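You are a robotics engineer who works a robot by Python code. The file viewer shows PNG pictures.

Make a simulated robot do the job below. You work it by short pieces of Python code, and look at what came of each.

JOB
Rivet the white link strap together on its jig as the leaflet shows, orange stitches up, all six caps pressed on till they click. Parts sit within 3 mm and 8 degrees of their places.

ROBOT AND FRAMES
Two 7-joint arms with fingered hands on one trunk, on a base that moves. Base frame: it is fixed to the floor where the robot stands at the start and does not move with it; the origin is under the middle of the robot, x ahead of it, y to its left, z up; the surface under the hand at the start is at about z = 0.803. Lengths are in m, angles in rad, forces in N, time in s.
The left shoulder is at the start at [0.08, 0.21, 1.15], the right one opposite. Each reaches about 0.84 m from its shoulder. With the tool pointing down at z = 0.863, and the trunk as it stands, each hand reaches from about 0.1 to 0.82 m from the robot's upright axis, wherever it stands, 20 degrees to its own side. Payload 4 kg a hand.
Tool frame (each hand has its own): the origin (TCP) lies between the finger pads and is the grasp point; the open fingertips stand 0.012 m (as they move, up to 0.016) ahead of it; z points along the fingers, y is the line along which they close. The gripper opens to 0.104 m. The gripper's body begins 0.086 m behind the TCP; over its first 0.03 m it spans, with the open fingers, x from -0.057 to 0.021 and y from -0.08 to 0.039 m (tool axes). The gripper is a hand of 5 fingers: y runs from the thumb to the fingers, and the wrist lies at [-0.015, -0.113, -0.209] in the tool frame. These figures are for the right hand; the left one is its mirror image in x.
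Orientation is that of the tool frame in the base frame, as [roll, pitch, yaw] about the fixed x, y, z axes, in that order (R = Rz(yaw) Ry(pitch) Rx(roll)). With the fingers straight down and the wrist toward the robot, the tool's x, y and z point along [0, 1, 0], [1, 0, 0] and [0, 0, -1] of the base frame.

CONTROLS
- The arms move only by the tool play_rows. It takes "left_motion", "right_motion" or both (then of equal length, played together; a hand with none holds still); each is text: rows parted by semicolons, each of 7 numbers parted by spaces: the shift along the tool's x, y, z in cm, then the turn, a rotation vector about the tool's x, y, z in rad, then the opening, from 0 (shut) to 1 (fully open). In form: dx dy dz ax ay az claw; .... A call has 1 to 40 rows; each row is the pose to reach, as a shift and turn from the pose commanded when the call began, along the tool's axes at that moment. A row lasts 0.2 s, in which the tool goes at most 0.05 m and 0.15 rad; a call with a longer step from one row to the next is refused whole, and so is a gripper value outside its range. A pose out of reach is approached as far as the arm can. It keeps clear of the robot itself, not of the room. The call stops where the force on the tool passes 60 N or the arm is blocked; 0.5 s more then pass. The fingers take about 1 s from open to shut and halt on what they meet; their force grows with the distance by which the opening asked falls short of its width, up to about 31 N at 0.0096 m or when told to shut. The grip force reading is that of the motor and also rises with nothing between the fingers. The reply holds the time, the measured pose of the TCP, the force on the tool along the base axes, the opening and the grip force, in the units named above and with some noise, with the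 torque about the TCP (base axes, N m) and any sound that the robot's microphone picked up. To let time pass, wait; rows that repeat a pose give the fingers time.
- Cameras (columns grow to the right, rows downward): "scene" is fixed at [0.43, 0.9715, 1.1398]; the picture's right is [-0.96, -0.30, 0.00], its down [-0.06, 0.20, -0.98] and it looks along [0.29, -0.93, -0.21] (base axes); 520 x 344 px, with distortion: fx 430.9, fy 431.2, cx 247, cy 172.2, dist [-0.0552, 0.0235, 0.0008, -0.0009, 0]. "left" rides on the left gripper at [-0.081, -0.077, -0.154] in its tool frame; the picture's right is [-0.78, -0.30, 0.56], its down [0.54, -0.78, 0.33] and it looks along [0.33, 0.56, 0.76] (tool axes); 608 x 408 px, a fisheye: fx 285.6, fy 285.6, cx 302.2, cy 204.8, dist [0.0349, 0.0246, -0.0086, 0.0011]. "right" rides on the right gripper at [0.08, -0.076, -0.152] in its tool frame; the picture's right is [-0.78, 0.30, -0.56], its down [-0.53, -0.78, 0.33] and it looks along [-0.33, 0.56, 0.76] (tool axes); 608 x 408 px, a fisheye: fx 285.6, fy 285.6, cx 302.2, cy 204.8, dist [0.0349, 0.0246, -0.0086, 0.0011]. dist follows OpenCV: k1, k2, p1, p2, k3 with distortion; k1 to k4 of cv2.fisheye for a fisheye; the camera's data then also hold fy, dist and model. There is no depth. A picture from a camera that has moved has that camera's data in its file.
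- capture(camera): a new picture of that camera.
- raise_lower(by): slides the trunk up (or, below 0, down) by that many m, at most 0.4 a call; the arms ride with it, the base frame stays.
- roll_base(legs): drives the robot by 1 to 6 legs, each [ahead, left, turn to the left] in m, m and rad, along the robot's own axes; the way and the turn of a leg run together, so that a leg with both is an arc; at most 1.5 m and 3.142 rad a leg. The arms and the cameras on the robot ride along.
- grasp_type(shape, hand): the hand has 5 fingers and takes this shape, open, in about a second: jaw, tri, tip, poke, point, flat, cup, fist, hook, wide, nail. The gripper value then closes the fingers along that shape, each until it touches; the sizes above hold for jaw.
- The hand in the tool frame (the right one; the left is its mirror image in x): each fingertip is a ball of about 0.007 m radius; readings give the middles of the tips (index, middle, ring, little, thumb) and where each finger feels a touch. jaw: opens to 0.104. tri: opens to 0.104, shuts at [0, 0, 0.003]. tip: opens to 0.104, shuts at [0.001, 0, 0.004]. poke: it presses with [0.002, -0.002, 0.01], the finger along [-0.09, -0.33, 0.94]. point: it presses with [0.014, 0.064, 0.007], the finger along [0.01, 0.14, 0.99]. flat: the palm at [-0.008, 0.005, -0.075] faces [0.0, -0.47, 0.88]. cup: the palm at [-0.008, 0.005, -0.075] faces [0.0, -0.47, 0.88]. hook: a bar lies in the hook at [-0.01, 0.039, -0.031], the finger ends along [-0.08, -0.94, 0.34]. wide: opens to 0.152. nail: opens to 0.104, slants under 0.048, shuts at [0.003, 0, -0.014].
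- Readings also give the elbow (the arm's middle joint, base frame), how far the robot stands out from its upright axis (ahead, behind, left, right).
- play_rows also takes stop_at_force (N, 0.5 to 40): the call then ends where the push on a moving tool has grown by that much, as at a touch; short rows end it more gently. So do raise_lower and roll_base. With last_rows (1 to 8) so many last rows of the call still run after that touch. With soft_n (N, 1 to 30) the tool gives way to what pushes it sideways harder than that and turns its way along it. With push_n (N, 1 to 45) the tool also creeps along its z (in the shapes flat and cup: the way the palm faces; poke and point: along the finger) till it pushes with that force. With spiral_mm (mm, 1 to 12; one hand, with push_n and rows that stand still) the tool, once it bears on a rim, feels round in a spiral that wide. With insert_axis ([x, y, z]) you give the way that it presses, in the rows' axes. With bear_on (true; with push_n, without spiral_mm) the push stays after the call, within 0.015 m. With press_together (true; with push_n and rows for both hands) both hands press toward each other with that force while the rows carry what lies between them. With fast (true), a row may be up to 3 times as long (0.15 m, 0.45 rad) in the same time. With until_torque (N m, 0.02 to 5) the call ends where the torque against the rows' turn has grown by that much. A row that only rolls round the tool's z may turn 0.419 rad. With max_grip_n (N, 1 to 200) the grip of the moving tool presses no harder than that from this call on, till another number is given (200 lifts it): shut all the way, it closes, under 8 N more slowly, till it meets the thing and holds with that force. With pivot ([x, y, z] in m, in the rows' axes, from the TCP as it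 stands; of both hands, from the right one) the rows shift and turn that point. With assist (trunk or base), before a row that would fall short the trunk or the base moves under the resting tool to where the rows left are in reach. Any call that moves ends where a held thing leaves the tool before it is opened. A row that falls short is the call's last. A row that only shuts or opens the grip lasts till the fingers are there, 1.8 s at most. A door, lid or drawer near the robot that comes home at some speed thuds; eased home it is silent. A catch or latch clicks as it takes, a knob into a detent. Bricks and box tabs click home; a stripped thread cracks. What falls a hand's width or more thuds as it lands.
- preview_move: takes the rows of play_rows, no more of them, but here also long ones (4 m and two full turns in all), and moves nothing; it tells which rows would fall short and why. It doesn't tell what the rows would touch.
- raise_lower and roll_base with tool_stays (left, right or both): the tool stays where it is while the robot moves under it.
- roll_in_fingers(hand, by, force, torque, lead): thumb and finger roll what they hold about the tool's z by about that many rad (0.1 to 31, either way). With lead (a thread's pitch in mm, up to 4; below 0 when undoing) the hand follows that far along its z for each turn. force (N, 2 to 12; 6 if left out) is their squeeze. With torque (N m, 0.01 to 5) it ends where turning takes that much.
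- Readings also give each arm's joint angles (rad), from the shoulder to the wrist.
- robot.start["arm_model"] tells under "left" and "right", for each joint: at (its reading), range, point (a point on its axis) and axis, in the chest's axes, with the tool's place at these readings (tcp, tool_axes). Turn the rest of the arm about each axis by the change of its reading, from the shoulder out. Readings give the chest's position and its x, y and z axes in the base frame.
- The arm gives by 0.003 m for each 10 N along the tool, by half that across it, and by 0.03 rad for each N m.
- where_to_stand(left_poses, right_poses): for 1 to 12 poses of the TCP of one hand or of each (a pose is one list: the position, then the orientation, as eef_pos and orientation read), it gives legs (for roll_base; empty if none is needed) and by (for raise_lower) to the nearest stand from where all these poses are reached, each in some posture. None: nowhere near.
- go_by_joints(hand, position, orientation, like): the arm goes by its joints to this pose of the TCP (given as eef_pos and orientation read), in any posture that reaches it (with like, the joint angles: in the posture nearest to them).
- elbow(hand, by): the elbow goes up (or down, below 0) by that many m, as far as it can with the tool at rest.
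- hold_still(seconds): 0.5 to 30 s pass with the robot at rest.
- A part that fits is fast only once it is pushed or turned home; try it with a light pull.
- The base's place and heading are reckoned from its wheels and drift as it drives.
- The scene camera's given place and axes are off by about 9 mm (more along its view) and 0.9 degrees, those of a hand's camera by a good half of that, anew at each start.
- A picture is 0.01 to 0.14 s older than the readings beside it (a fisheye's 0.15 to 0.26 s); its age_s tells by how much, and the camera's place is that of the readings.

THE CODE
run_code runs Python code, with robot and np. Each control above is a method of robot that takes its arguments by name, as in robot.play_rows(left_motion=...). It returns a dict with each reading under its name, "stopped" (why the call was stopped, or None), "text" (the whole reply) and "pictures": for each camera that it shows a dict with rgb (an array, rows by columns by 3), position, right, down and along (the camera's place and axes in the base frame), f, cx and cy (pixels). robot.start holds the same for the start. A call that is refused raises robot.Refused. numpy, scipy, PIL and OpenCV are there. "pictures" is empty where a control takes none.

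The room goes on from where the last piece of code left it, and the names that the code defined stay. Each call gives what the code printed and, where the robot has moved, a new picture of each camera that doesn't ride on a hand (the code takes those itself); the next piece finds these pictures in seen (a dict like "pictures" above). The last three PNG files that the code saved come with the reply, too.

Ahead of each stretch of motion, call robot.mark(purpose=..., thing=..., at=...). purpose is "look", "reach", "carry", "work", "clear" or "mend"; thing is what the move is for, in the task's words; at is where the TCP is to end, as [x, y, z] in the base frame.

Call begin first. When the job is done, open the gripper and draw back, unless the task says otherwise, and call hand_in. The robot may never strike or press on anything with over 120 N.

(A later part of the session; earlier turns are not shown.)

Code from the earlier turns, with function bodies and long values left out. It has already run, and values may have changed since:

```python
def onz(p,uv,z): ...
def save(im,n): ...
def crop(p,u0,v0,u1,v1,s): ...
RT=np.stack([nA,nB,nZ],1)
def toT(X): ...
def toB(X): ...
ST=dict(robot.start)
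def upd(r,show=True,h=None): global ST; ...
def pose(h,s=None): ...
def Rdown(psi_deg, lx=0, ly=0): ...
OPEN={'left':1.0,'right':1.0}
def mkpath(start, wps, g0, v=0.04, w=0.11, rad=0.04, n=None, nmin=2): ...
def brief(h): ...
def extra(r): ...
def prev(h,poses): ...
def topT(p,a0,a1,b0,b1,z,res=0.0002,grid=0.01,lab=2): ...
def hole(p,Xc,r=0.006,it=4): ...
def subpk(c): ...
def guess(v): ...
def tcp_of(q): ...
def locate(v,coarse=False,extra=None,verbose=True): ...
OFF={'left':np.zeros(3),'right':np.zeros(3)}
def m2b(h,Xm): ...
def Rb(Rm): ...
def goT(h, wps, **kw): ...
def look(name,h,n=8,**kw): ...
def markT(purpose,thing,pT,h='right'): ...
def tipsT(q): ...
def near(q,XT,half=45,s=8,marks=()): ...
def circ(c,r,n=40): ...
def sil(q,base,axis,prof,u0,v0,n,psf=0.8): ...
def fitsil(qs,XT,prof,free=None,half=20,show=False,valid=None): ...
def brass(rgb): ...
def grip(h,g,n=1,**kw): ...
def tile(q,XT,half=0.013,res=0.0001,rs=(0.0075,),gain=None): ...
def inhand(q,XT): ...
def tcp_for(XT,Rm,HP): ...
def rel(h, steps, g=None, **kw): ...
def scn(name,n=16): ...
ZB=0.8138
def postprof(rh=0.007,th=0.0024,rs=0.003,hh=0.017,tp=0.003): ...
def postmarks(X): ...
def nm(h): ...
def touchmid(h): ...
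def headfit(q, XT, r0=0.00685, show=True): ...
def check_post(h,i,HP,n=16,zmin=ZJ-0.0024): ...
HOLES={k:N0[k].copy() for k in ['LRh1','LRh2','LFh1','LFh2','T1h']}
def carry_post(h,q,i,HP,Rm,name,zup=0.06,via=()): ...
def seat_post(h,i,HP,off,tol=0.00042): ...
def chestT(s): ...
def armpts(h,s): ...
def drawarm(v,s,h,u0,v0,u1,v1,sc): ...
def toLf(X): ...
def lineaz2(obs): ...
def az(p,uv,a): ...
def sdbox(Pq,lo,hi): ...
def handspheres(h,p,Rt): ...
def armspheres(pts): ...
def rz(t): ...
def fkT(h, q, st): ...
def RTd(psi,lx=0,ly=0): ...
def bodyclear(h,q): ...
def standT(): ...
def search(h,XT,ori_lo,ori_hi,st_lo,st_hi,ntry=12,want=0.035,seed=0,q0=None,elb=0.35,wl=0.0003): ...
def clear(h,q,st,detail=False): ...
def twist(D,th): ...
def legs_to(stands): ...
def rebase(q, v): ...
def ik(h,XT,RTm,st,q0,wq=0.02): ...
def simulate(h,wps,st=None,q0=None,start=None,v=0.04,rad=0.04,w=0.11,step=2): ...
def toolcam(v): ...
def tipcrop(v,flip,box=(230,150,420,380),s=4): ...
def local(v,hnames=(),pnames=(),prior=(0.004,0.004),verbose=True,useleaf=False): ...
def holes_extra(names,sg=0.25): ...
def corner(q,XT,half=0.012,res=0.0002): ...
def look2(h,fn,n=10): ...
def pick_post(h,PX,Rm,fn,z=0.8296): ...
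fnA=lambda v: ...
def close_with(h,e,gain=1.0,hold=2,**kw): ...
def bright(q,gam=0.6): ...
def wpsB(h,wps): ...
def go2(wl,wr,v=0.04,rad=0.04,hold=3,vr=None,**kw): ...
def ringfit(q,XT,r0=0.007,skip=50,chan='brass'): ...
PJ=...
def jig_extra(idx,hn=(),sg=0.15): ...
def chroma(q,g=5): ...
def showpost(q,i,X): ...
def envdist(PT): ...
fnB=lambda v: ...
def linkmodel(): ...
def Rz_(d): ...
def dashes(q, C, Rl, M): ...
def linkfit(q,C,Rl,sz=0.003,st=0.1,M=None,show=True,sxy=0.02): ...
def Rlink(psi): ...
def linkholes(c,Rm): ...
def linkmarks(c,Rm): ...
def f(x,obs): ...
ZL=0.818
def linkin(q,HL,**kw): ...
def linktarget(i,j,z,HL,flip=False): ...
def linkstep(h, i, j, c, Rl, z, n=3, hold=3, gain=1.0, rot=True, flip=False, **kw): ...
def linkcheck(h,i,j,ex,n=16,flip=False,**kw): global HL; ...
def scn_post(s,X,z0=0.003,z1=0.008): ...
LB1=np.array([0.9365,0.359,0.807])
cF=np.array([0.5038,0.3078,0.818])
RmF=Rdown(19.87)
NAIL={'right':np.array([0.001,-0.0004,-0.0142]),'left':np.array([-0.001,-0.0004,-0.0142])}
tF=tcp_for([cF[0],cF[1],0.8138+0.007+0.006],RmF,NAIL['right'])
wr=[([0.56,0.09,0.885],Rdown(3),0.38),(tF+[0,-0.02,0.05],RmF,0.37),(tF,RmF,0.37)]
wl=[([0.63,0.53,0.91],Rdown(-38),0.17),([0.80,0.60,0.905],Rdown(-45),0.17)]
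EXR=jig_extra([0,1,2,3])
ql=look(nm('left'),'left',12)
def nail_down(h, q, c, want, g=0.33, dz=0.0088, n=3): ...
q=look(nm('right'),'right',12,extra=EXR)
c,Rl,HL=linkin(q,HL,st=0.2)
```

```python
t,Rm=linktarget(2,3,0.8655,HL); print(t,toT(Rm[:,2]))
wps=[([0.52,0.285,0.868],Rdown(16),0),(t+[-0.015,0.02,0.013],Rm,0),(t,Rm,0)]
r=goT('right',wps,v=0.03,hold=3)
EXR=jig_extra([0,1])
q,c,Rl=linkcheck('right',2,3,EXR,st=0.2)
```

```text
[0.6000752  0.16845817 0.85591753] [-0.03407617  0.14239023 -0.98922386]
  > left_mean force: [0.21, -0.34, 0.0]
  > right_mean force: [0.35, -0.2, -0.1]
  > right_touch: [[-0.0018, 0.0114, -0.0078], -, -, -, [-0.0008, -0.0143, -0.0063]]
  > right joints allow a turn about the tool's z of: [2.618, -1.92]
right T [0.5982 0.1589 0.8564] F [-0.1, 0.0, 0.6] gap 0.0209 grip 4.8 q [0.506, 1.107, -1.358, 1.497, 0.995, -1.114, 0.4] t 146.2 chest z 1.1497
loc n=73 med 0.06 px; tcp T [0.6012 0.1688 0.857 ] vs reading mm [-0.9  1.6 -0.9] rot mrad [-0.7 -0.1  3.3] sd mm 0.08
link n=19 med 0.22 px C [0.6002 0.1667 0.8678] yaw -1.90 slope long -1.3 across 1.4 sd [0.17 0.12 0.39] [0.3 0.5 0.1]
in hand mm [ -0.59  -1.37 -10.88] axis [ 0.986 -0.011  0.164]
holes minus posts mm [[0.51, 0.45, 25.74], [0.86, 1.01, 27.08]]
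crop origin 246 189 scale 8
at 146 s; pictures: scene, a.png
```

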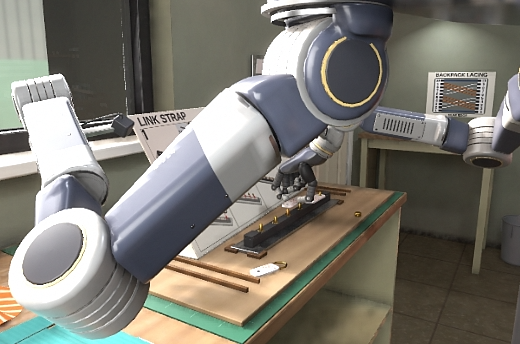

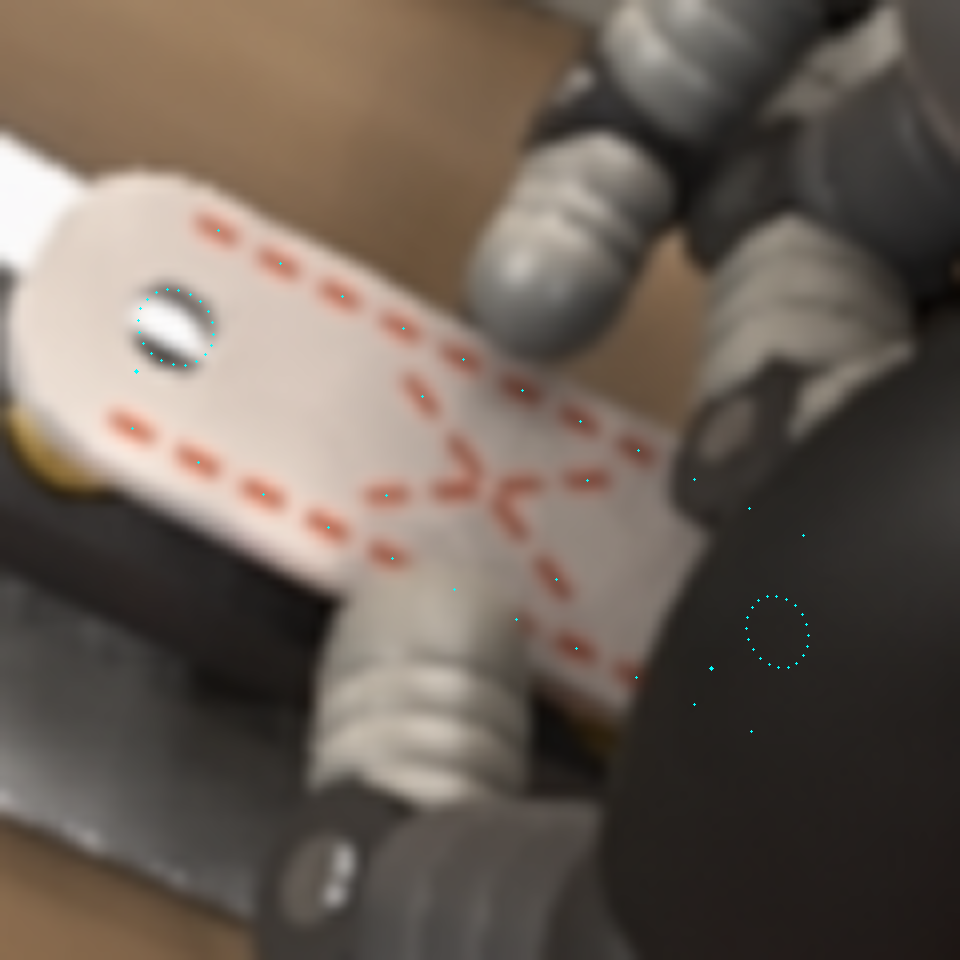

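```python
r=rel('right',[(-0.0003,-0.0004,-0.0015),(-0.0005,-0.0007,-0.0045),(-0.0005,-0.0007,-0.0075),(-0.0005,-0.0007,-0.010),(-0.0005,-0.0007,-0.012)]+[(-0.0005,-0.0007,-0.0125)]*2)
q,c,Rl=linkcheck('right',2,3,EXR,st=0.2)
s=scn(nm('scene'),16)
save(near(s,c,half=22,s=20),'b')
```

```text
> right_touch: [[-0.0006, 0.0122, -0.0079], -, -, -, [-0.0009, -0.0137, -0.0072]]
  > right joints allow a turn about the tool's z of: [2.618, -1.92]
right T [0.5977 0.1574 0.8425] F [0.2, -0.2, -0.5] gap 0.0209 grip 4.6 q [0.513, 1.079, -1.372, 1.485, 0.976, -1.091, 0.386] t 147.7 chest z 1.1497
loc n=69 med 0.05 px; tcp T [0.6001 0.1671 0.8438] vs reading mm [-1.6  1.4 -0.2] rot mrad [-1.5  0.2  2.2] sd mm 0.09
link n=19 med 0.22 px C [0.5992 0.165  0.8543] yaw -2.05 slope long -1.7 across 1.2 sd [0.17 0.12 0.4 ] [0.3 0.5 0.1]
in hand mm [ -0.68  -1.29 -10.69] axis [ 0.985 -0.009  0.17 ]
holes minus posts mm [[-0.47, -1.23, 12.07], [-0.27, -0.65, 13.83]]
crop origin 246 189 scale 8
crop origin 272 183 scale 20
at 148 s; pictures: scene, a.png, b.png
```

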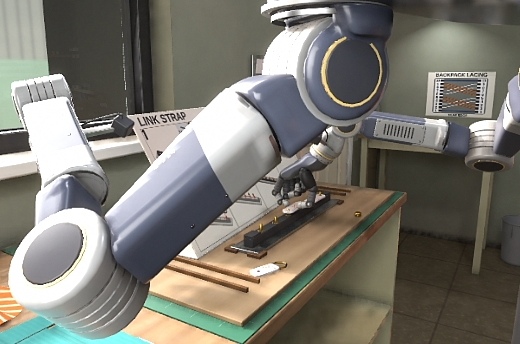

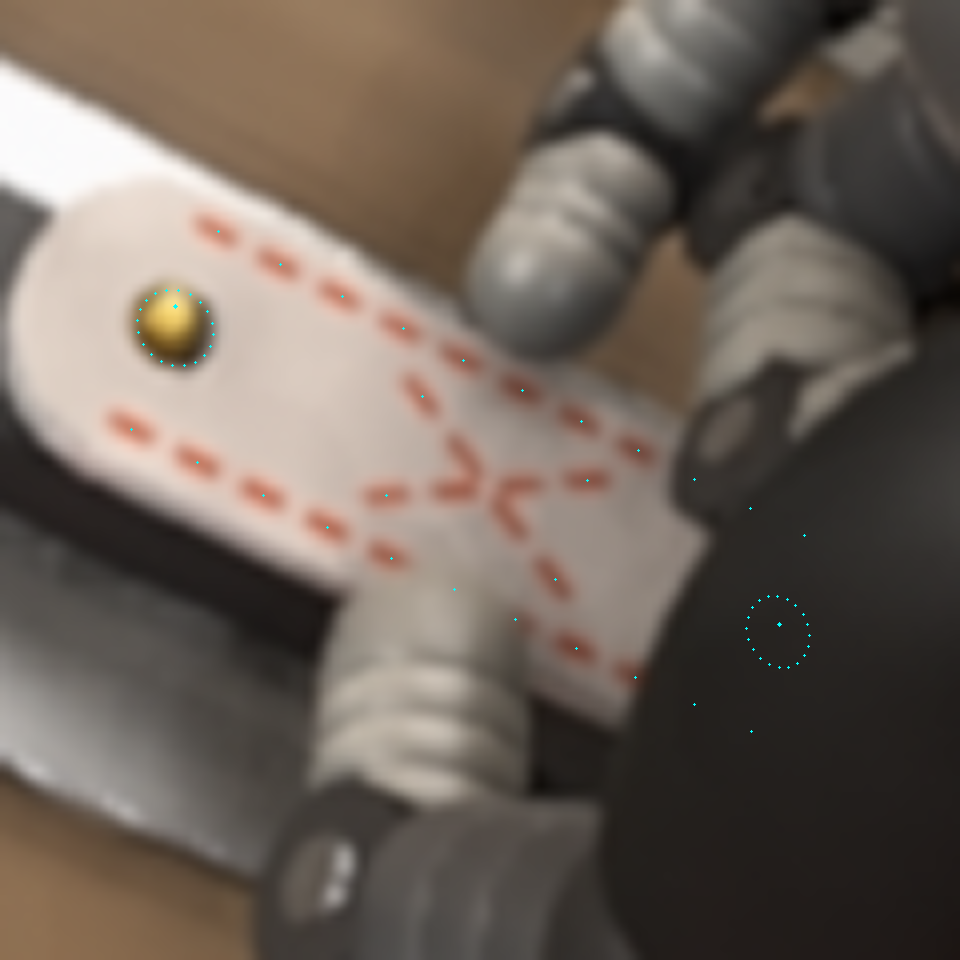

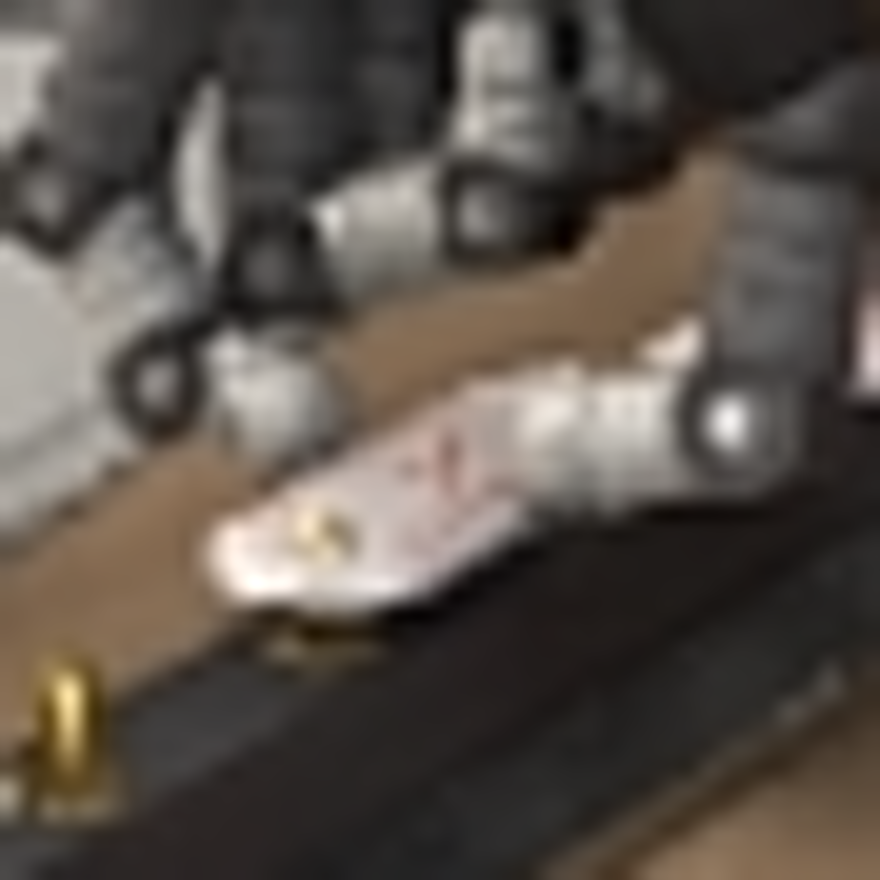

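```python
r=rel('right',[(0.0002,0.0004,-0.0015),(0.0004,0.0007,-0.004),(0.0004,0.0007,-0.0062),(0.0004,0.0007,-0.0078)]+[(0.0004,0.0007,-0.008)]*2)
q,c,Rl=linkcheck('right',2,3,EXR,st=0.2)
s=scn(nm('scene'),16)
save(near(s,c,half=22,s=20),'b')
```

```text
> right_touch: [[-0.0011, 0.0122, -0.0082], -, -, -, [-0.0013, -0.0136, -0.0067]]
  > right joints allow a turn about the tool's z of: [2.618, -1.745]
right T [0.5967 0.1575 0.8339] F [-0.6, 0.2, 0.6] gap 0.0209 grip 4.9 q [0.513, 1.063, -1.379, 1.475, 0.965, -1.075, 0.38] t 149.0 chest z 1.1497
loc n=66 med 0.06 px; tcp T [0.6003 0.1681 0.8362] vs reading mm [-0.4  2.3  0.8] rot mrad [0.3 2.9 3.2] sd mm 0.09
link n=19 med 0.24 px C [0.5994 0.1659 0.8467] yaw -2.07 slope long -0.8 across 1.3 sd [0.17 0.12 0.39] [0.3 0.5 0.1]
in hand mm [ -0.74  -1.26 -10.64] axis [ 0.988 -0.009  0.154]
holes minus posts mm [[-0.26, -0.32, 4.94], [-0.09, 0.23, 5.71]]
crop origin 246 189 scale 8
crop origin 271 186 scale 20
at 149 s; pictures: scene, a.png, b.png
```

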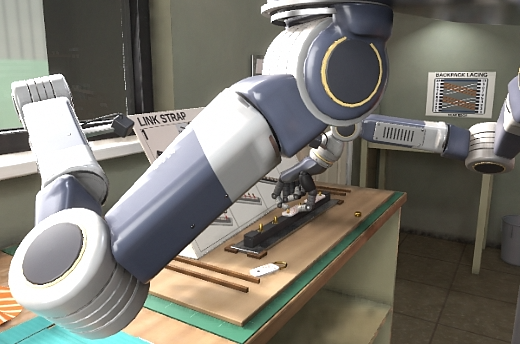

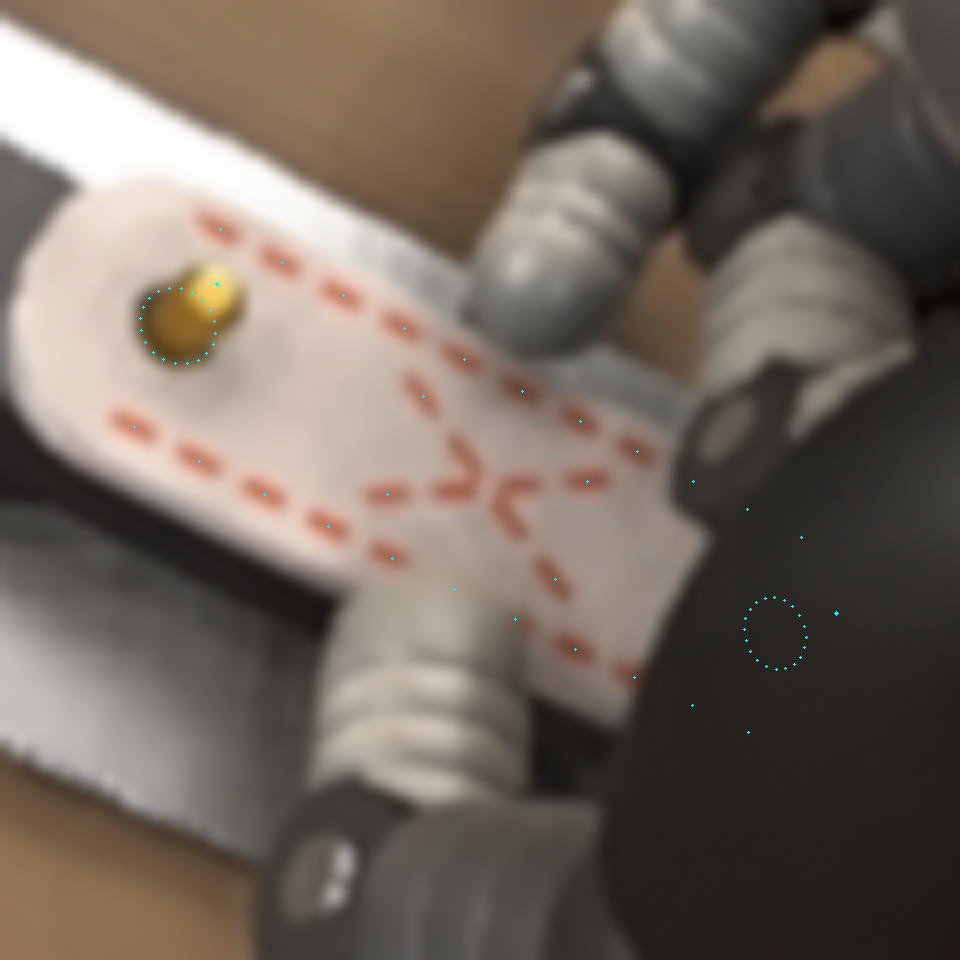

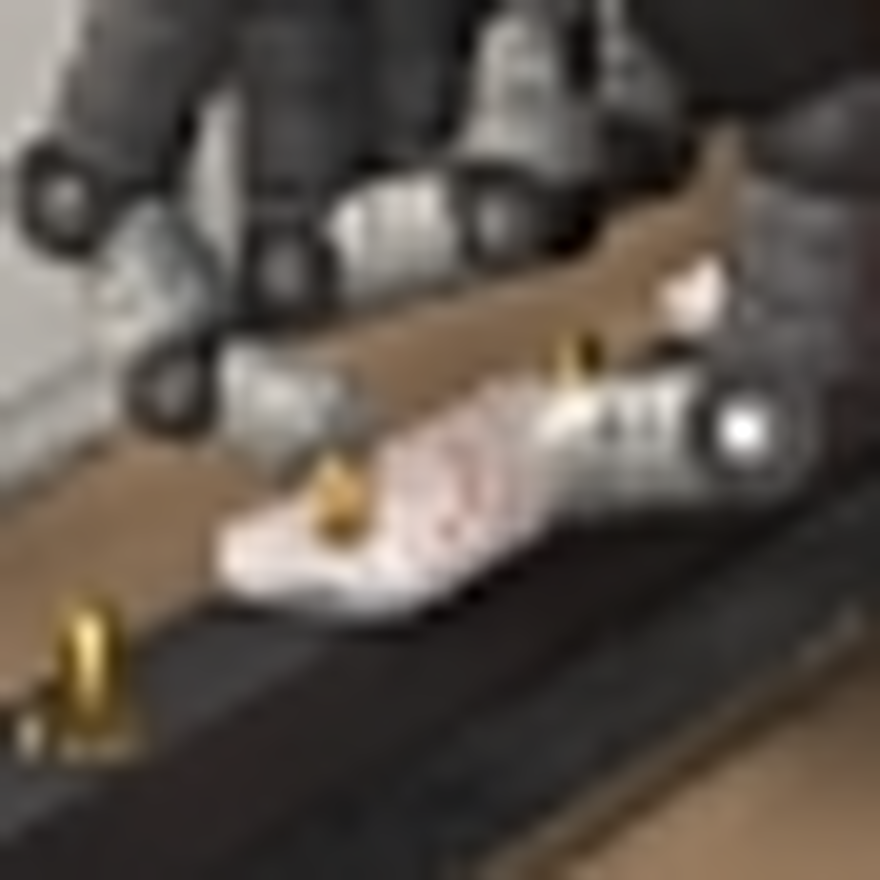

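```python
markT('clear','lower link',[0.46,0.0,0.98],'right')
pT=toT(q['tcp'][0]); Rm=q['tcp'][1]
r=rel('right',[(0,0,-0.0003,0.2),(0,0,-0.0003,0.38),(0,0,0.0,0.38)])
r=goT('right',[(pT+[-0.002,0,0.05],None,0.38),([0.46,0.0,0.98],Rdown(-12),0.38)],v=0.035,rad=0.03,hold=2)
q=look(nm('right'),'right',12,extra=jig_extra([0,1]))
save(q['rgb'],'b')
for i,j in ((2,3),(4,5)):
    cc=(PJ[i]+PJ[j])/2; cc[2]=0.846; rr=linkfit(q,cc,Rlink(-2),st=0.1)
save(topT(q,0.57,0.63,-0.03,0.35,0.846,res=0.0003,grid=0),'a')
markT('reach','lower link',LB1,'left')
r=robot.grasp_type(shape='nail',hand='left'); upd(r,False); extra(r); brief('left'); OPEN['left']=1.0
```

```text
> right joints allow a turn about the tool's z of: [2.618, -1.745]
right T [0.5968 0.1583 0.8347] F [0.0, -0.6, 0.1] gap 0.04 grip 0.0 q [0.511, 1.061, -1.381, 1.477, 0.962, -1.075, 0.382] t 150.4 chest z 1.1497
  > left_mean force: [0.35, 0.14, -0.07]
  > right_mean force: [0.08, -0.3, 0.2]
  > right joints allow a turn about the tool's z of: [3.142, -2.793]
right T [ 0.4547 -0.0091  0.9773] F [0.3, 0.4, 0.8] gap 0.04 grip 0.1 q [1.044, 1.281, -1.168, 1.752, 1.216, -1.368, 0.176] t 153.3 chest z 1.1496
loc n=64 med 0.07 px; tcp T [ 4.614e-01 -2.000e-04  9.779e-01] vs reading mm [ 1.   2.  -0.9] rot mrad [-0.3  0.2  3.5] sd mm 0.32
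link n=7 med 0.05 px C [0.5998 0.1656 0.8454] yaw -1.76 slope long 0.8 across 0.2 sd [0.88 0.36 1.32] [1.  1.  0.6]
link n=8 med 0.13 px C [0.5962 0.0466 0.8466] yaw -3.09 slope long 0.5 across -0.6 sd [0.84 0.27 1.28] [1.1 1.2 0.7]
left T [0.8012 0.5882 0.9059] F [0.8, 0.2, 0.3] gap 0.0939 grip 0.0 q [1.517, 0.988, -1.087, 1.651, 1.155, -1.398, -0.291] t 154.2 chest z 1.1496
at 154 s; pictures: scene, b.png, a.png
```

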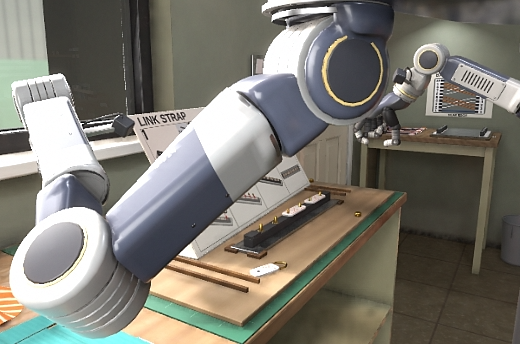

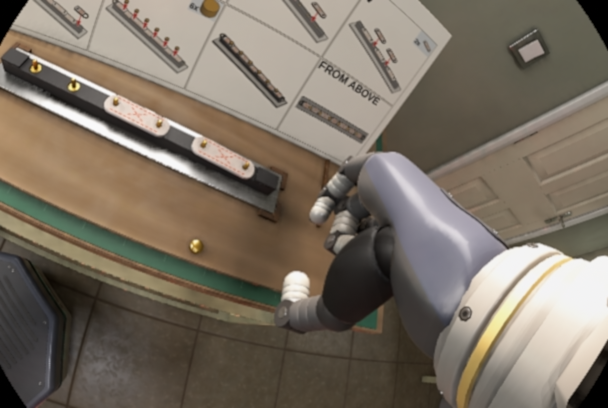

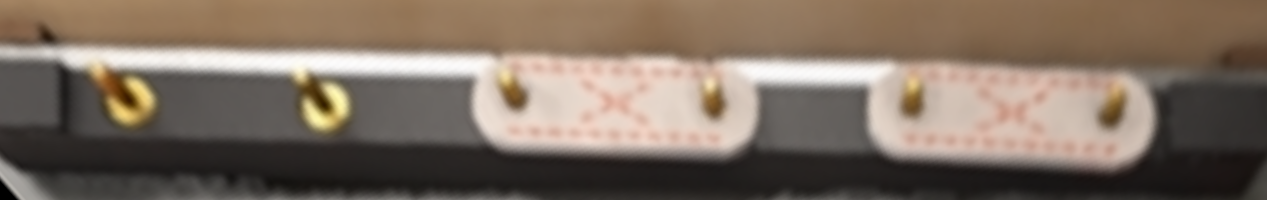

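```python
ql=look(nm('left'),'left',30,extra=holes_extra(['T2h']))
save(topT(ql,0.72,1.04,0.12,0.60,ZL,res=0.0005,grid=0.02,lab=1),'a')
for n in ['T2h','LB1h1','LB1h2','LB2h1']:
    X_,uv,d=hole(ql,HOLES[n]); print(n,toT(HOLES[n]).round(4),toT(X_).round(4),d)
RB1=Rdown(-15,0,-24); tB=tcp_for([0.9365,0.359,0.8208+0.012],RB1,NAIL['left']); print(tB)
wl=[([0.92,0.54,0.87],Rdown(-32,0,-18),0.37),(tB+[0,0.03,0.015],RB1,0.37),(tB,RB1,0.37)]
qq=simulate('left',wl,rad=0.06,step=1)
print(prev('left',mkpath(pose('left'),wpsB('left',wl),1.0,rad=0.06)))
```

```text
loc n=12 med 0.10 px; tcp T [0.7958 0.5989 0.9052] vs reading mm [-4.9  0.3 -2.2] rot mrad [-2.9 -1.7  1.7] sd mm 0.45
T2h [0.8006 0.5236 0.817 ] [0.8005 0.5234 0.817 ] 0.0065132338
LB1h1 [0.9358 0.389  0.817 ] [0.9356 0.3891 0.817 ] 0.006243119
LB1h2 [0.9373 0.3294 0.8171] [0.9378 0.3295 0.8171] 0.0063747326
LB2h1 [0.9713 0.2478 0.817 ] [0.9715 0.2475 0.817 ] 0.0067451363
[0.93562796 0.35420003 0.81942092]
0 [0.806 0.597 0.908] e 0.0000 0.104 arm5-table (table 0.104) [ 1.49  0.99 -1.08  1.62  1.16 -1.39 -0.28]
1 [0.826 0.587 0.901] e 0.0000 0.107 arm5-table (table 0.107) [ 1.43  1.   -1.06  1.52  1.17 -1.35 -0.26]
2 [0.859 0.57  0.89 ] e 0.0000 0.096 hand14-panel (table 0.097) [ 1.31  1.03 -1.03  1.33  1.2  -1.29 -0.24]
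3 [0.89  0.552 0.879] e 0.0000 0.078 hand14-panel (table 0.085) [ 1.2   1.06 -0.99  1.15  1.24 -1.23 -0.23]
4 [0.912 0.527 0.869] e 0.0000 0.063 hand14-panel (table 0.073) [ 1.1   1.07 -0.97  1.01  1.26 -1.17 -0.19]
5 [0.924 0.495 0.86 ] e 0.0000 0.041 hand14-panel (table 0.063) [ 1.02  1.07 -0.97  0.97  1.21 -1.09 -0.08]
6 [0.928 0.458 0.851] e 0.0000 0.029 hand14-panel (table 0.053) [ 0.95  1.05 -0.99  0.97  1.14 -1.02  0.07]
7 [0.932 0.42  0.843] e 0.0000 0.034 hand14-panel (table 0.044) [ 0.87  1.04 -1.    0.95  1.07 -0.95  0.23]
8 [0.935 0.382 0.832] e 0.0000 0.028 arm12-panel (table 0.032) [ 0.78  1.04 -1.01  0.9   0.99 -0.88  0.38]
9 [0.936 0.361 0.823] e 0.0000 0.020 arm11-panel (table 0.023) [ 0.72  1.04 -1.01  0.85  0.98 -0.84  0.41]
10 [0.936 0.354 0.819] e 0.0000 0.015 arm11-panel (table 0.019) [ 0.7   1.04 -1.01  0.83  0.97 -0.83  0.41]
every row is in reach
left fingertips at the last pose, as now bent (base frame): [[1.04, 0.08, 0.817], [1.001, 0.134, 0.859], [1.008, 0.152, 0.86], [1.013, 0.164, 0.861], [0.94, 0.138, 0.818]]
at 162 s; pictures: scene, a.png
```

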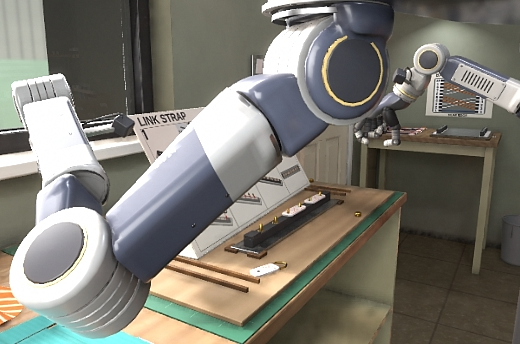

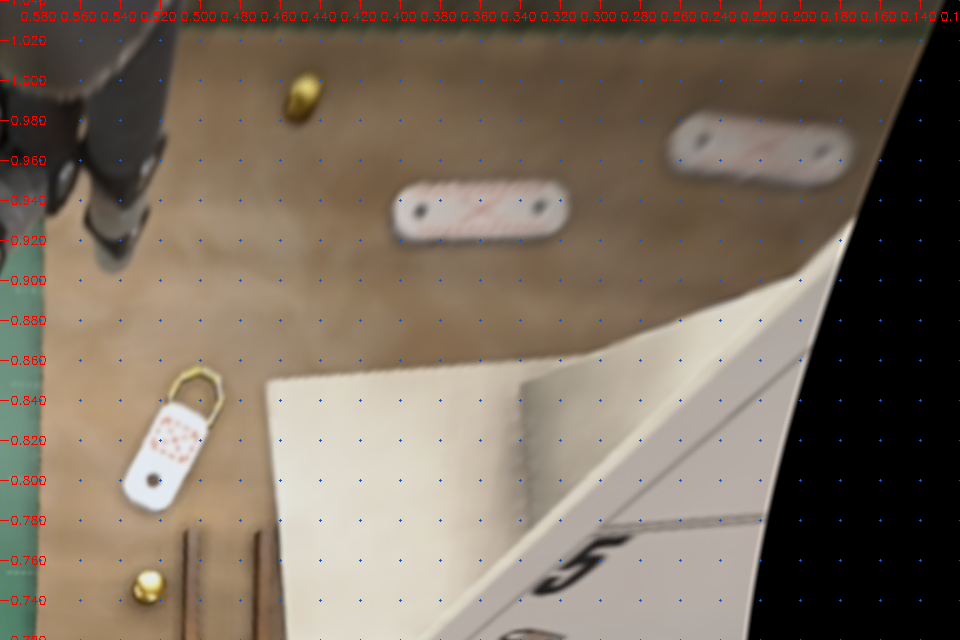

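```python
def endq(h,wps,st,q0,rad=0.06):
    q=np.array(q0); p,Rt,_,_=fkT(h,q,st); ps=mkpath((p,Rt),[(p,None if Rm is None else RT.T@Rm,g) for p,Rm,g in wps],0,0.04,0.11,rad); m=1
    for p,Rm,g in ps:
        q,e=ik(h,p,Rm,st,q); D=clear(h,q,st); m=min(m,D[:,:4].min())
    return q,m,e
q0=np.array(ST['left_joint angles']); st=standT()
for dz in (0,-0.08,-0.15):
    s2=st+[0,0,0,dz]; p,Rt,_,_=fkT('left',q0,st); qa,_=ik('left',p,Rt,s2,q0)
    for psi,ly in ((-15,-24),(-19,-24),(-15,-28),(-22,-24),(-19,-27)):
        Rm=Rdown(psi,0,ly); t=tcp_for([0.9365,0.359,0.8208],Rm,NAIL['left'])
        qe,m,e=endq('left',[([0.925,0.54,0.865],Rdown(-32,0,-18),0),(t+[0,0.03,0.025],Rm,0),(t,Rm,0)],s2,qa)
        print(dz,psi,ly,'min %.3f'%m,clear('left',qe,s2,True),qe.round(2))
```

```text
0 -15 -24 min 0.019 0.019 arm11-panel (table 0.007) [ 0.69  1.03 -1.01  0.81  0.98 -0.8   0.39]
0 -19 -24 min 0.026 0.026 arm11-panel (table 0.007) [ 0.68  1.04 -1.    0.76  1.08 -0.81  0.25]
0 -15 -28 min 0.029 0.029 arm11-panel (table 0.005) [ 0.7   1.01 -0.98  0.79  1.06 -0.78  0.33]
0 -22 -24 min 0.031 0.031 arm11-panel (table 0.007) [ 0.67  1.06 -0.98  0.71  1.14 -0.82  0.14]
0 -19 -27 min 0.034 0.034 arm11-panel (table 0.005) [ 0.69  1.03 -0.97  0.74  1.14 -0.8   0.2 ]
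-0.08 -15 -24 min 0.024 0.024 arm11-panel (table 0.007) [ 0.73  1.14 -1.01  0.93  0.99 -0.96  0.5 ]
-0.08 -19 -24 min 0.032 0.032 arm11-panel (table 0.007) [ 0.72  1.16 -1.    0.89  1.07 -0.97  0.37]
-0.08 -15 -28 min 0.035 0.035 arm11-panel (table 0.005) [ 0.74  1.12 -0.98  0.92  1.05 -0.94  0.46]
-0.08 -22 -24 min 0.035 0.037 arm11-panel (table 0.007) [ 0.71  1.17 -0.98  0.85  1.13 -0.98  0.28]
-0.08 -19 -27 min 0.036 0.040 arm11-panel (table 0.005) [ 0.73  1.14 -0.97  0.88  1.11 -0.96  0.34]
-0.15 -15 -24 min 0.028 0.028 arm11-panel (table 0.007) [ 0.74  1.28 -1.01  0.97  1.05 -1.08  0.55]
-0.15 -19 -24 min 0.035 0.031 arm5-table (table 0.007) [ 0.73  1.28 -0.99  0.92  1.12 -1.08  0.44]
-0.15 -15 -28 min 0.036 0.022 arm5-table (table 0.005) [ 0.76  1.25 -0.98  0.97  1.09 -1.06  0.53]
-0.15 -22 -24 min 0.035 0.033 arm5-table (table 0.007) [ 0.73  1.29 -0.98  0.89  1.17 -1.09  0.35]
-0.15 -19 -27 min 0.036 0.026 arm5-table (table 0.005) [ 0.74  1.27 -0.97  0.92  1.15 -1.07  0.42]
at 162 s; pictures: none, as the robot has not moved
```

```python
RB1=Rdown(-16,0,-26); tB=tcp_for([0.9367,0.3595,0.8208+0.014],RB1,NAIL['left'])
wl=[([0.925,0.54,0.865],Rdown(-32,0,-19),0.42),(tB+[0,0.03,0.012],RB1,0.40),(tB,RB1,0.40)]
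r=goT('left',wl,v=0.03,rad=0.06,hold=3)
print(clear('left',np.array(ST['left_joint angles']),standT(),True))
q=look2('left',fnB,16)
save(q['rgb'],'b')
c,Rl=linkfit(q,[0.9367,0.3593,ZL],Rlink(1.7),st=0.01)
print('link in hand',inhand(q,c)*1000, ST['left_fingertips'])
save(near(q,c,half=55,s=8,marks=[tipsT(q)]),'a')
```

```text
> left_mean force: [0.07, 0.14, -0.3]
  > right_mean force: [-0.16, 0.18, 0.23]
  > left joints allow a turn about the tool's z of: [0.698, -1.222]
left T [0.935  0.3421 0.8207] F [-0.3, 0.3, 0.3] gap 0.0428 grip 0.0 q [0.714, 1.047, -1.004, 0.819, 1.054, -0.824, 0.34] t 167.5 chest z 1.15
0.024 arm11-panel (table 0.024)
local n=2 [0.14 0.16] tcp T [0.9351 0.3555 0.8207] vs reading mm [-1.9  1.6 -1.5] rot [-1.7 -0.2  6.9]
link n=23 med 0.15 px C [0.936  0.3591 0.8181] yaw 1.73 slope long 0.3 across 0.2 sd [0.11 0.03 0.27] [0.3 0.3 0.1]
link in hand [ 4.45185124 -0.15427701  0.70651904] [[-0.0009, 0.0282, -0.0151], [0.0092, -0.0045, -0.0472], [0.0258, -0.0076, -0.0549], [0.0361, -0.0079, -0.0625], [-0.0009, -0.0294, -0.0149]]
crop origin 246 210 scale 8
at 168 s; pictures: scene, b.png, a.png
```

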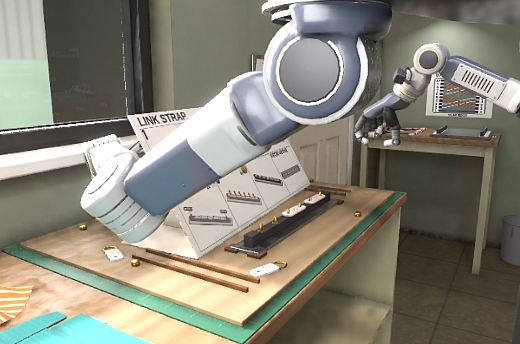

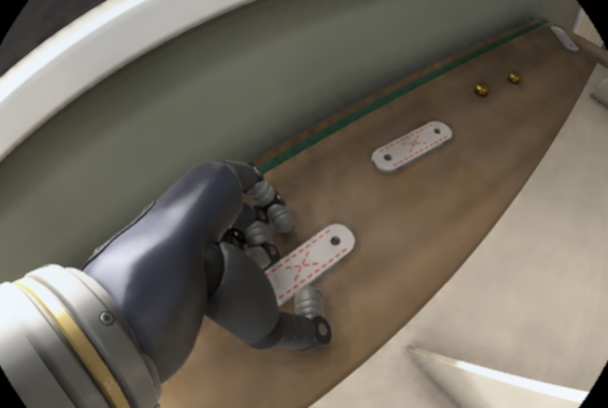

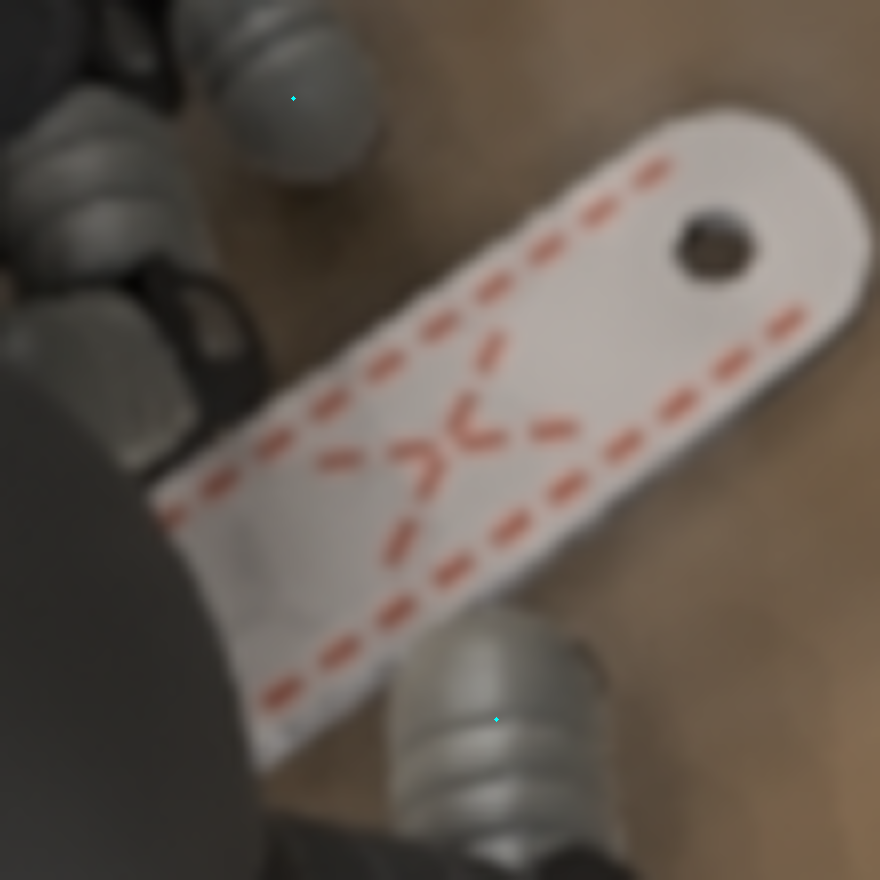

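```python
qB=look2('left',fnB,40)
save(topT(qB,0.78,1.08,-0.30,0.42,ZL,res=0.0006,grid=0.02,lab=2),'a')
b=dict(qB); b['rgb']=np.clip(qB['rgbf']*1.6,0,255).astype(np.uint8)
save(crop(b,440,10,608,130,6),'b')
for uv in [(481.5,89.5),(514,77.5)]: print(toT(onz(qB,uv,0.819)))
rr=linkfit(qB,[0.969,0.218,ZL],Rlink(-4),st=0.01,sz=0.0005)
```

```text
local n=2 [0.14 0.16] tcp T [0.9351 0.3555 0.8207] vs reading mm [-1.9  1.6 -1.5] rot [-1.7 -0.2  6.9]
[0.9742088 0.0948464 0.819    ]
[0.96296458 0.03330645 0.819     ]
link n=26 med 0.12 px C [0.9676 0.2178 0.8174] yaw -6.03 slope long 0.1 across 0.3 sd [0.23 0.32 0.39] [0.2 0.2 0.1]
at 168 s; pictures: a.png, b.png
```

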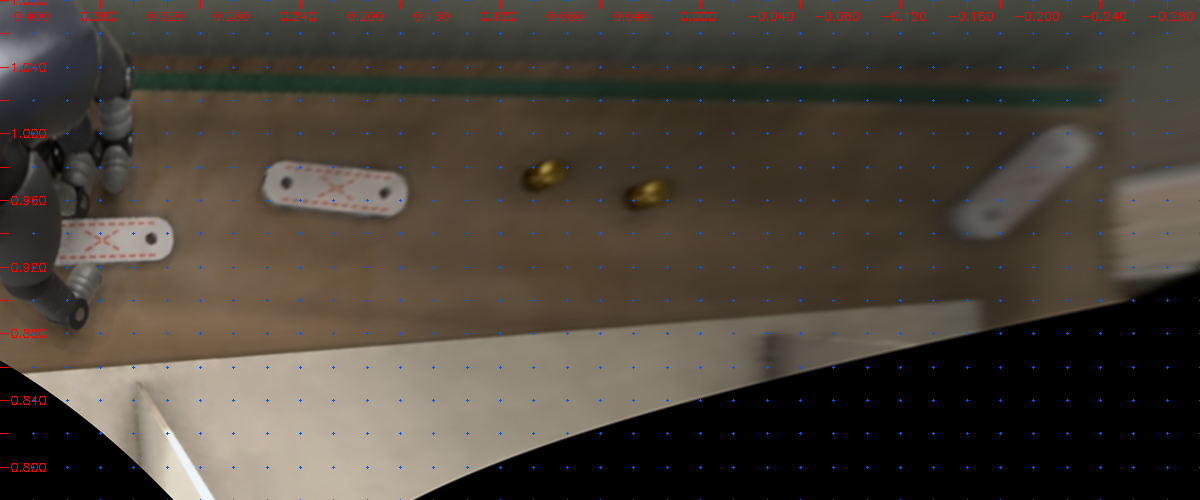

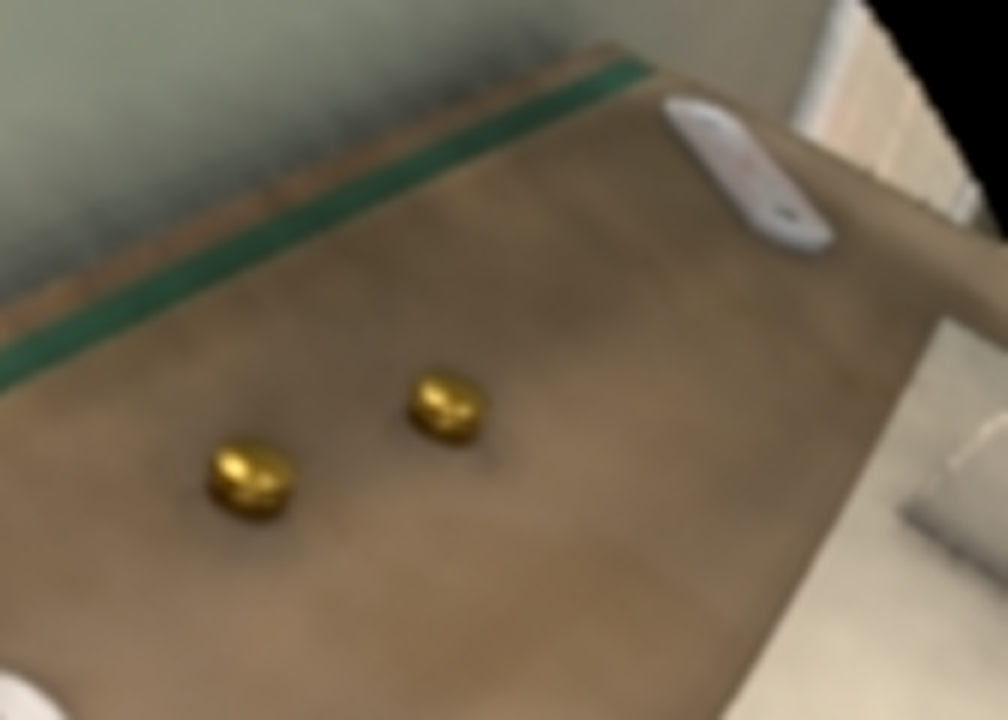

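```python
CAPS={'C1':np.array([0.486,0.042,ZB]),'C2':np.array([0.73,-0.235,ZB]),'C3':np.array([0.745,0.526,ZB]),'C4':np.array([0.988,0.450,ZB]),'C5':np.array([0.974,0.095,ZB]),'C6':np.array([0.963,0.033,ZB])}
r=nail_down('left',q,c,(0.0005,-0.0005),g=0.35,dz=0.0075)
q=look2('left',fnB,12)
c,Rl=linkfit(q,[0.9367,0.3593,ZL],Rlink(1.7),st=0.01)
print('link in hand',inhand(q,c)*1000, ST['left_fingertips'])
print(clear('left',np.array(ST['left_joint angles']),standT(),True))
save(near(q,c,half=55,s=8,marks=[tipsT(q)]),'a')
```

```text
shift mm [ 0.3 -0.1 -9.1]
  > left joints allow a turn about the tool's z of: [0.698, -1.222]
left T [0.9392 0.3428 0.8119] F [-0.3, -0.5, 0.2] gap 0.0368 grip 0.0 q [0.702, 1.04, -0.997, 0.789, 1.061, -0.805, 0.314] t 168.6 chest z 1.15
  > left_mean force: [0.05, -0.1, 0.15]
  > right_mean force: [0.02, -0.09, -0.15]
  > left joints allow a turn about the tool's z of: [0.698, -1.222]
left T [0.9367 0.3407 0.8065] F [0.1, -0.2, 0.1] gap 0.0364 grip 0.0 q [0.695, 1.033, -0.997, 0.78, 1.059, -0.794, 0.312] t 169.8 chest z 1.15
[[-0.0018, 0.0253, -0.014], [-0.0006, -0.026, -0.015]]
local n=2 [0.14 0.17] tcp T [0.9359 0.3536 0.808 ] vs reading mm [-2.8  1.1 -0.1] rot [-2.4 -0.3  7.3]
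link n=18 med 0.13 px C [0.9358 0.3594 0.8183] yaw 1.84 slope long 0.1 across 0.3 sd [0.14 0.04 0.33] [0.4 0.3 0.1]
link in hand [  0.3974784   -1.72670739 -11.66876631] [[-0.0018, 0.0253, -0.014], [0.0093, -0.0046, -0.0465], [0.0239, -0.007, -0.0547], [0.0367, -0.0085, -0.0626], [-0.0006, -0.026, -0.015]]
0.026 arm11-panel (table 0.010)
crop origin 240 206 scale 8
at 170 s; pictures: scene, a.png
```

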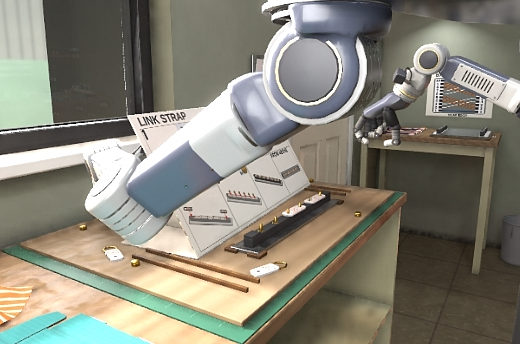

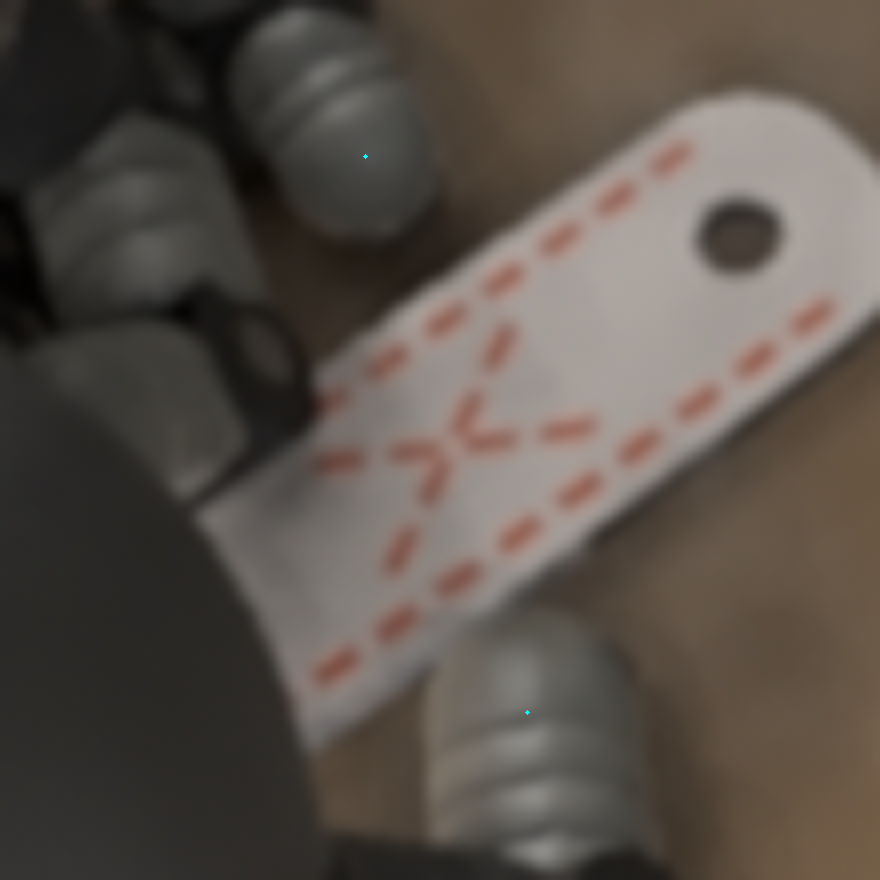

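```python
r=grip('left',0.35,n=3,push_n=3)
if ST['left_wrist_force'][2]<1.2: r=grip('left',0.35,n=2,push_n=3)
r=grip('left',0,n=2,push_n=3,max_grip_n=5)
q=look2('left',fnB,12)
c,Rl=linkfit(q,c,Rlink(-3),st=0.1)
print('link in hand',inhand(q,c)*1000, ST['left_fingertips'])
save(near(q,c,half=55,s=8,marks=[tipsT(q)]),'a')
```

```text
> left_mean force: [0.42, 0.24, 1.25]
  > left_touch: [[0.0025, 0.0211, -0.0083], -, -, -, [0.0027, -0.0295, -0.0082]]
  > right_mean force: [-0.05, 0.05, -0.09]
  > left joints allow a turn about the tool's z of: [0.698, -1.222]
left T [0.9356 0.3397 0.8068] F [0.1, 1.1, 3.8] gap 0.0366 grip 0.1 q [0.689, 1.033, -0.995, 0.773, 1.059, -0.791, 0.309] t 170.5 chest z 1.1497
[[-0.0018, 0.0253, -0.014], [-0.0006, -0.026, -0.015]]
  > left_mean force: [-0.41, 0.48, 2.39]
  > left_touch: [[0.0001, 0.0149, -0.0092], -, -, -, [0.0005, -0.0206, -0.0069]]
  > right_mean force: [-0.08, -0.1, 0.06]
  > left joints allow a turn about the tool's z of: [0.698, -1.222]
left T [0.9359 0.338  0.8062] F [0.0, -0.7, 2.4] gap 0.0229 grip 4.8 q [0.689, 1.031, -0.995, 0.777, 1.058, -0.791, 0.312] t 171.4 chest z 1.1497
[[-0.0026, 0.0169, -0.0146], [-0.0031, -0.0221, -0.0147]]
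local n=2 [0.19 0.23] tcp T [0.9382 0.3518 0.8047] vs reading mm [ 0.2  1.9 -3. ] rot [  4.5   1.1 -10.7]
link n=17 med 0.14 px C [0.937  0.3591 0.8173] yaw -0.00 slope long 0.4 across 0.2 sd [0.18 0.05 0.43] [0.5 0.5 0.2]
link in hand [  0.54811519  -3.24292205 -14.20537488] [[-0.0026, 0.0169, -0.0146], [0.0093, -0.0046, -0.0465], [0.0239, -0.007, -0.0547], [0.0367, -0.0085, -0.0626], [-0.0031, -0.0221, -0.0147]]
crop origin 239 207 scale 8
at 171 s; pictures: scene, a.png
```

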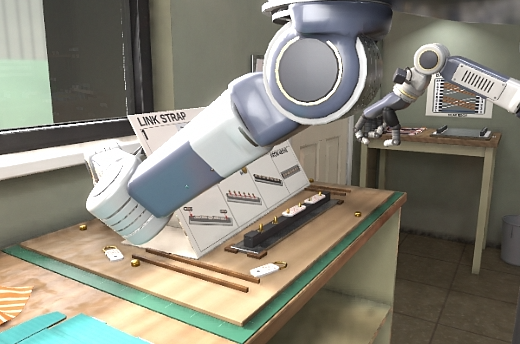

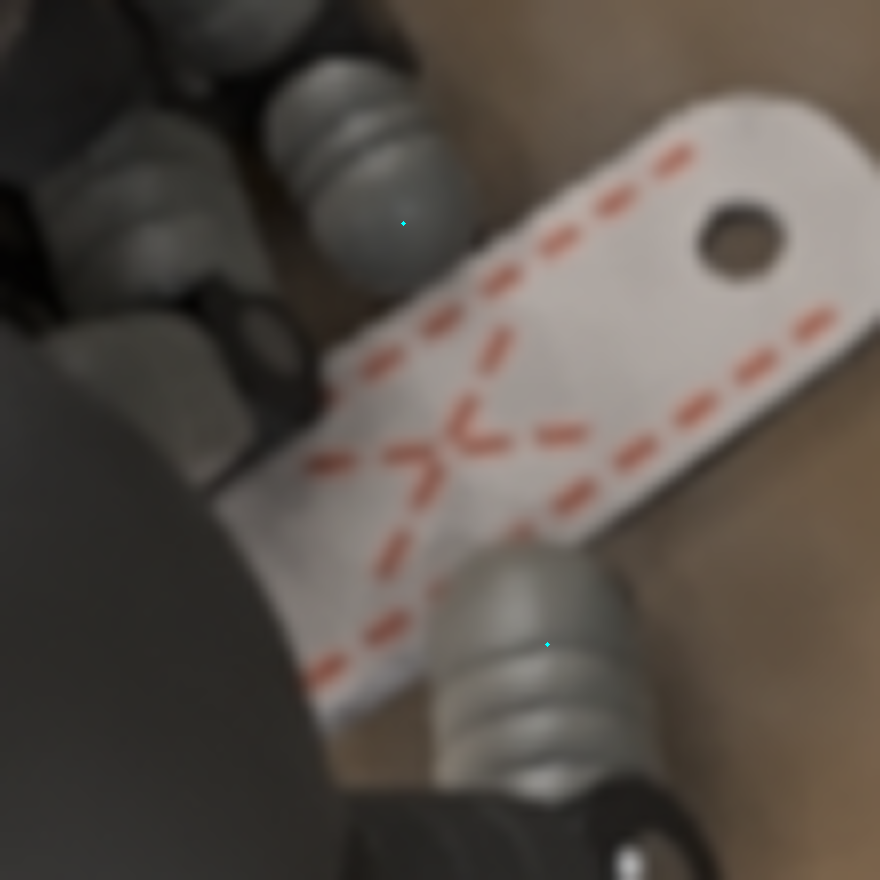

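```python
HL=(inhand(q,c),q['tcp'][1].T@RT@Rl); OFF['left']=toB([-0.002,0.0013,-0.001])
markT('carry','lower link',[0.602,0.28,0.836],'left')
r=rel('left',[(0,0,0.003),(0,0.001,0.008),(0,0.005,0.014),(0,0.012,0.019),(0,0.018,0.022),(0,0.02,0.023),(0,0.02,0.023)])
fnB2=lambda v: local(v,['LB2h1','T2h'],[],prior=(0.002,0.002))
q=look2('left',fnB2,12)
c,Rl,HL=linkin(q,HL,st=0.3)
save(near(q,c,half=55,s=8,marks=linkmarks(c,Rl)),'a')
```

```text
> left_touch: [[-0.0009, 0.0115, -0.008], -, -, -, [0.0011, -0.0155, -0.0085]]
  > left joints allow a turn about the tool's z of: [0.873, -1.222]
left T [0.937  0.3594 0.8287] F [-0.2, -0.4, -0.8] gap 0.0223 grip 2.3 q [0.756, 1.04, -0.984, 0.855, 1.052, -0.859, 0.316] t 173.2 chest z 1.1495
local n=1 [0.02] tcp T [0.937 0.373 0.828] vs reading mm [-1.8  1.7 -2.2] rot [ 0.6  0.6 -0.1]
link n=18 med 0.09 px C [0.9365 0.3806 0.8397] yaw -9.58 slope long 0.6 across 0.9 sd [0.11 0.03 0.27] [0.4 0.4 0.1]
in hand mm [  1.31  -2.61 -13.65] axis [ 0.888 -0.117 -0.445]
crop origin 238 207 scale 8
at 173 s; pictures: scene, a.png
```

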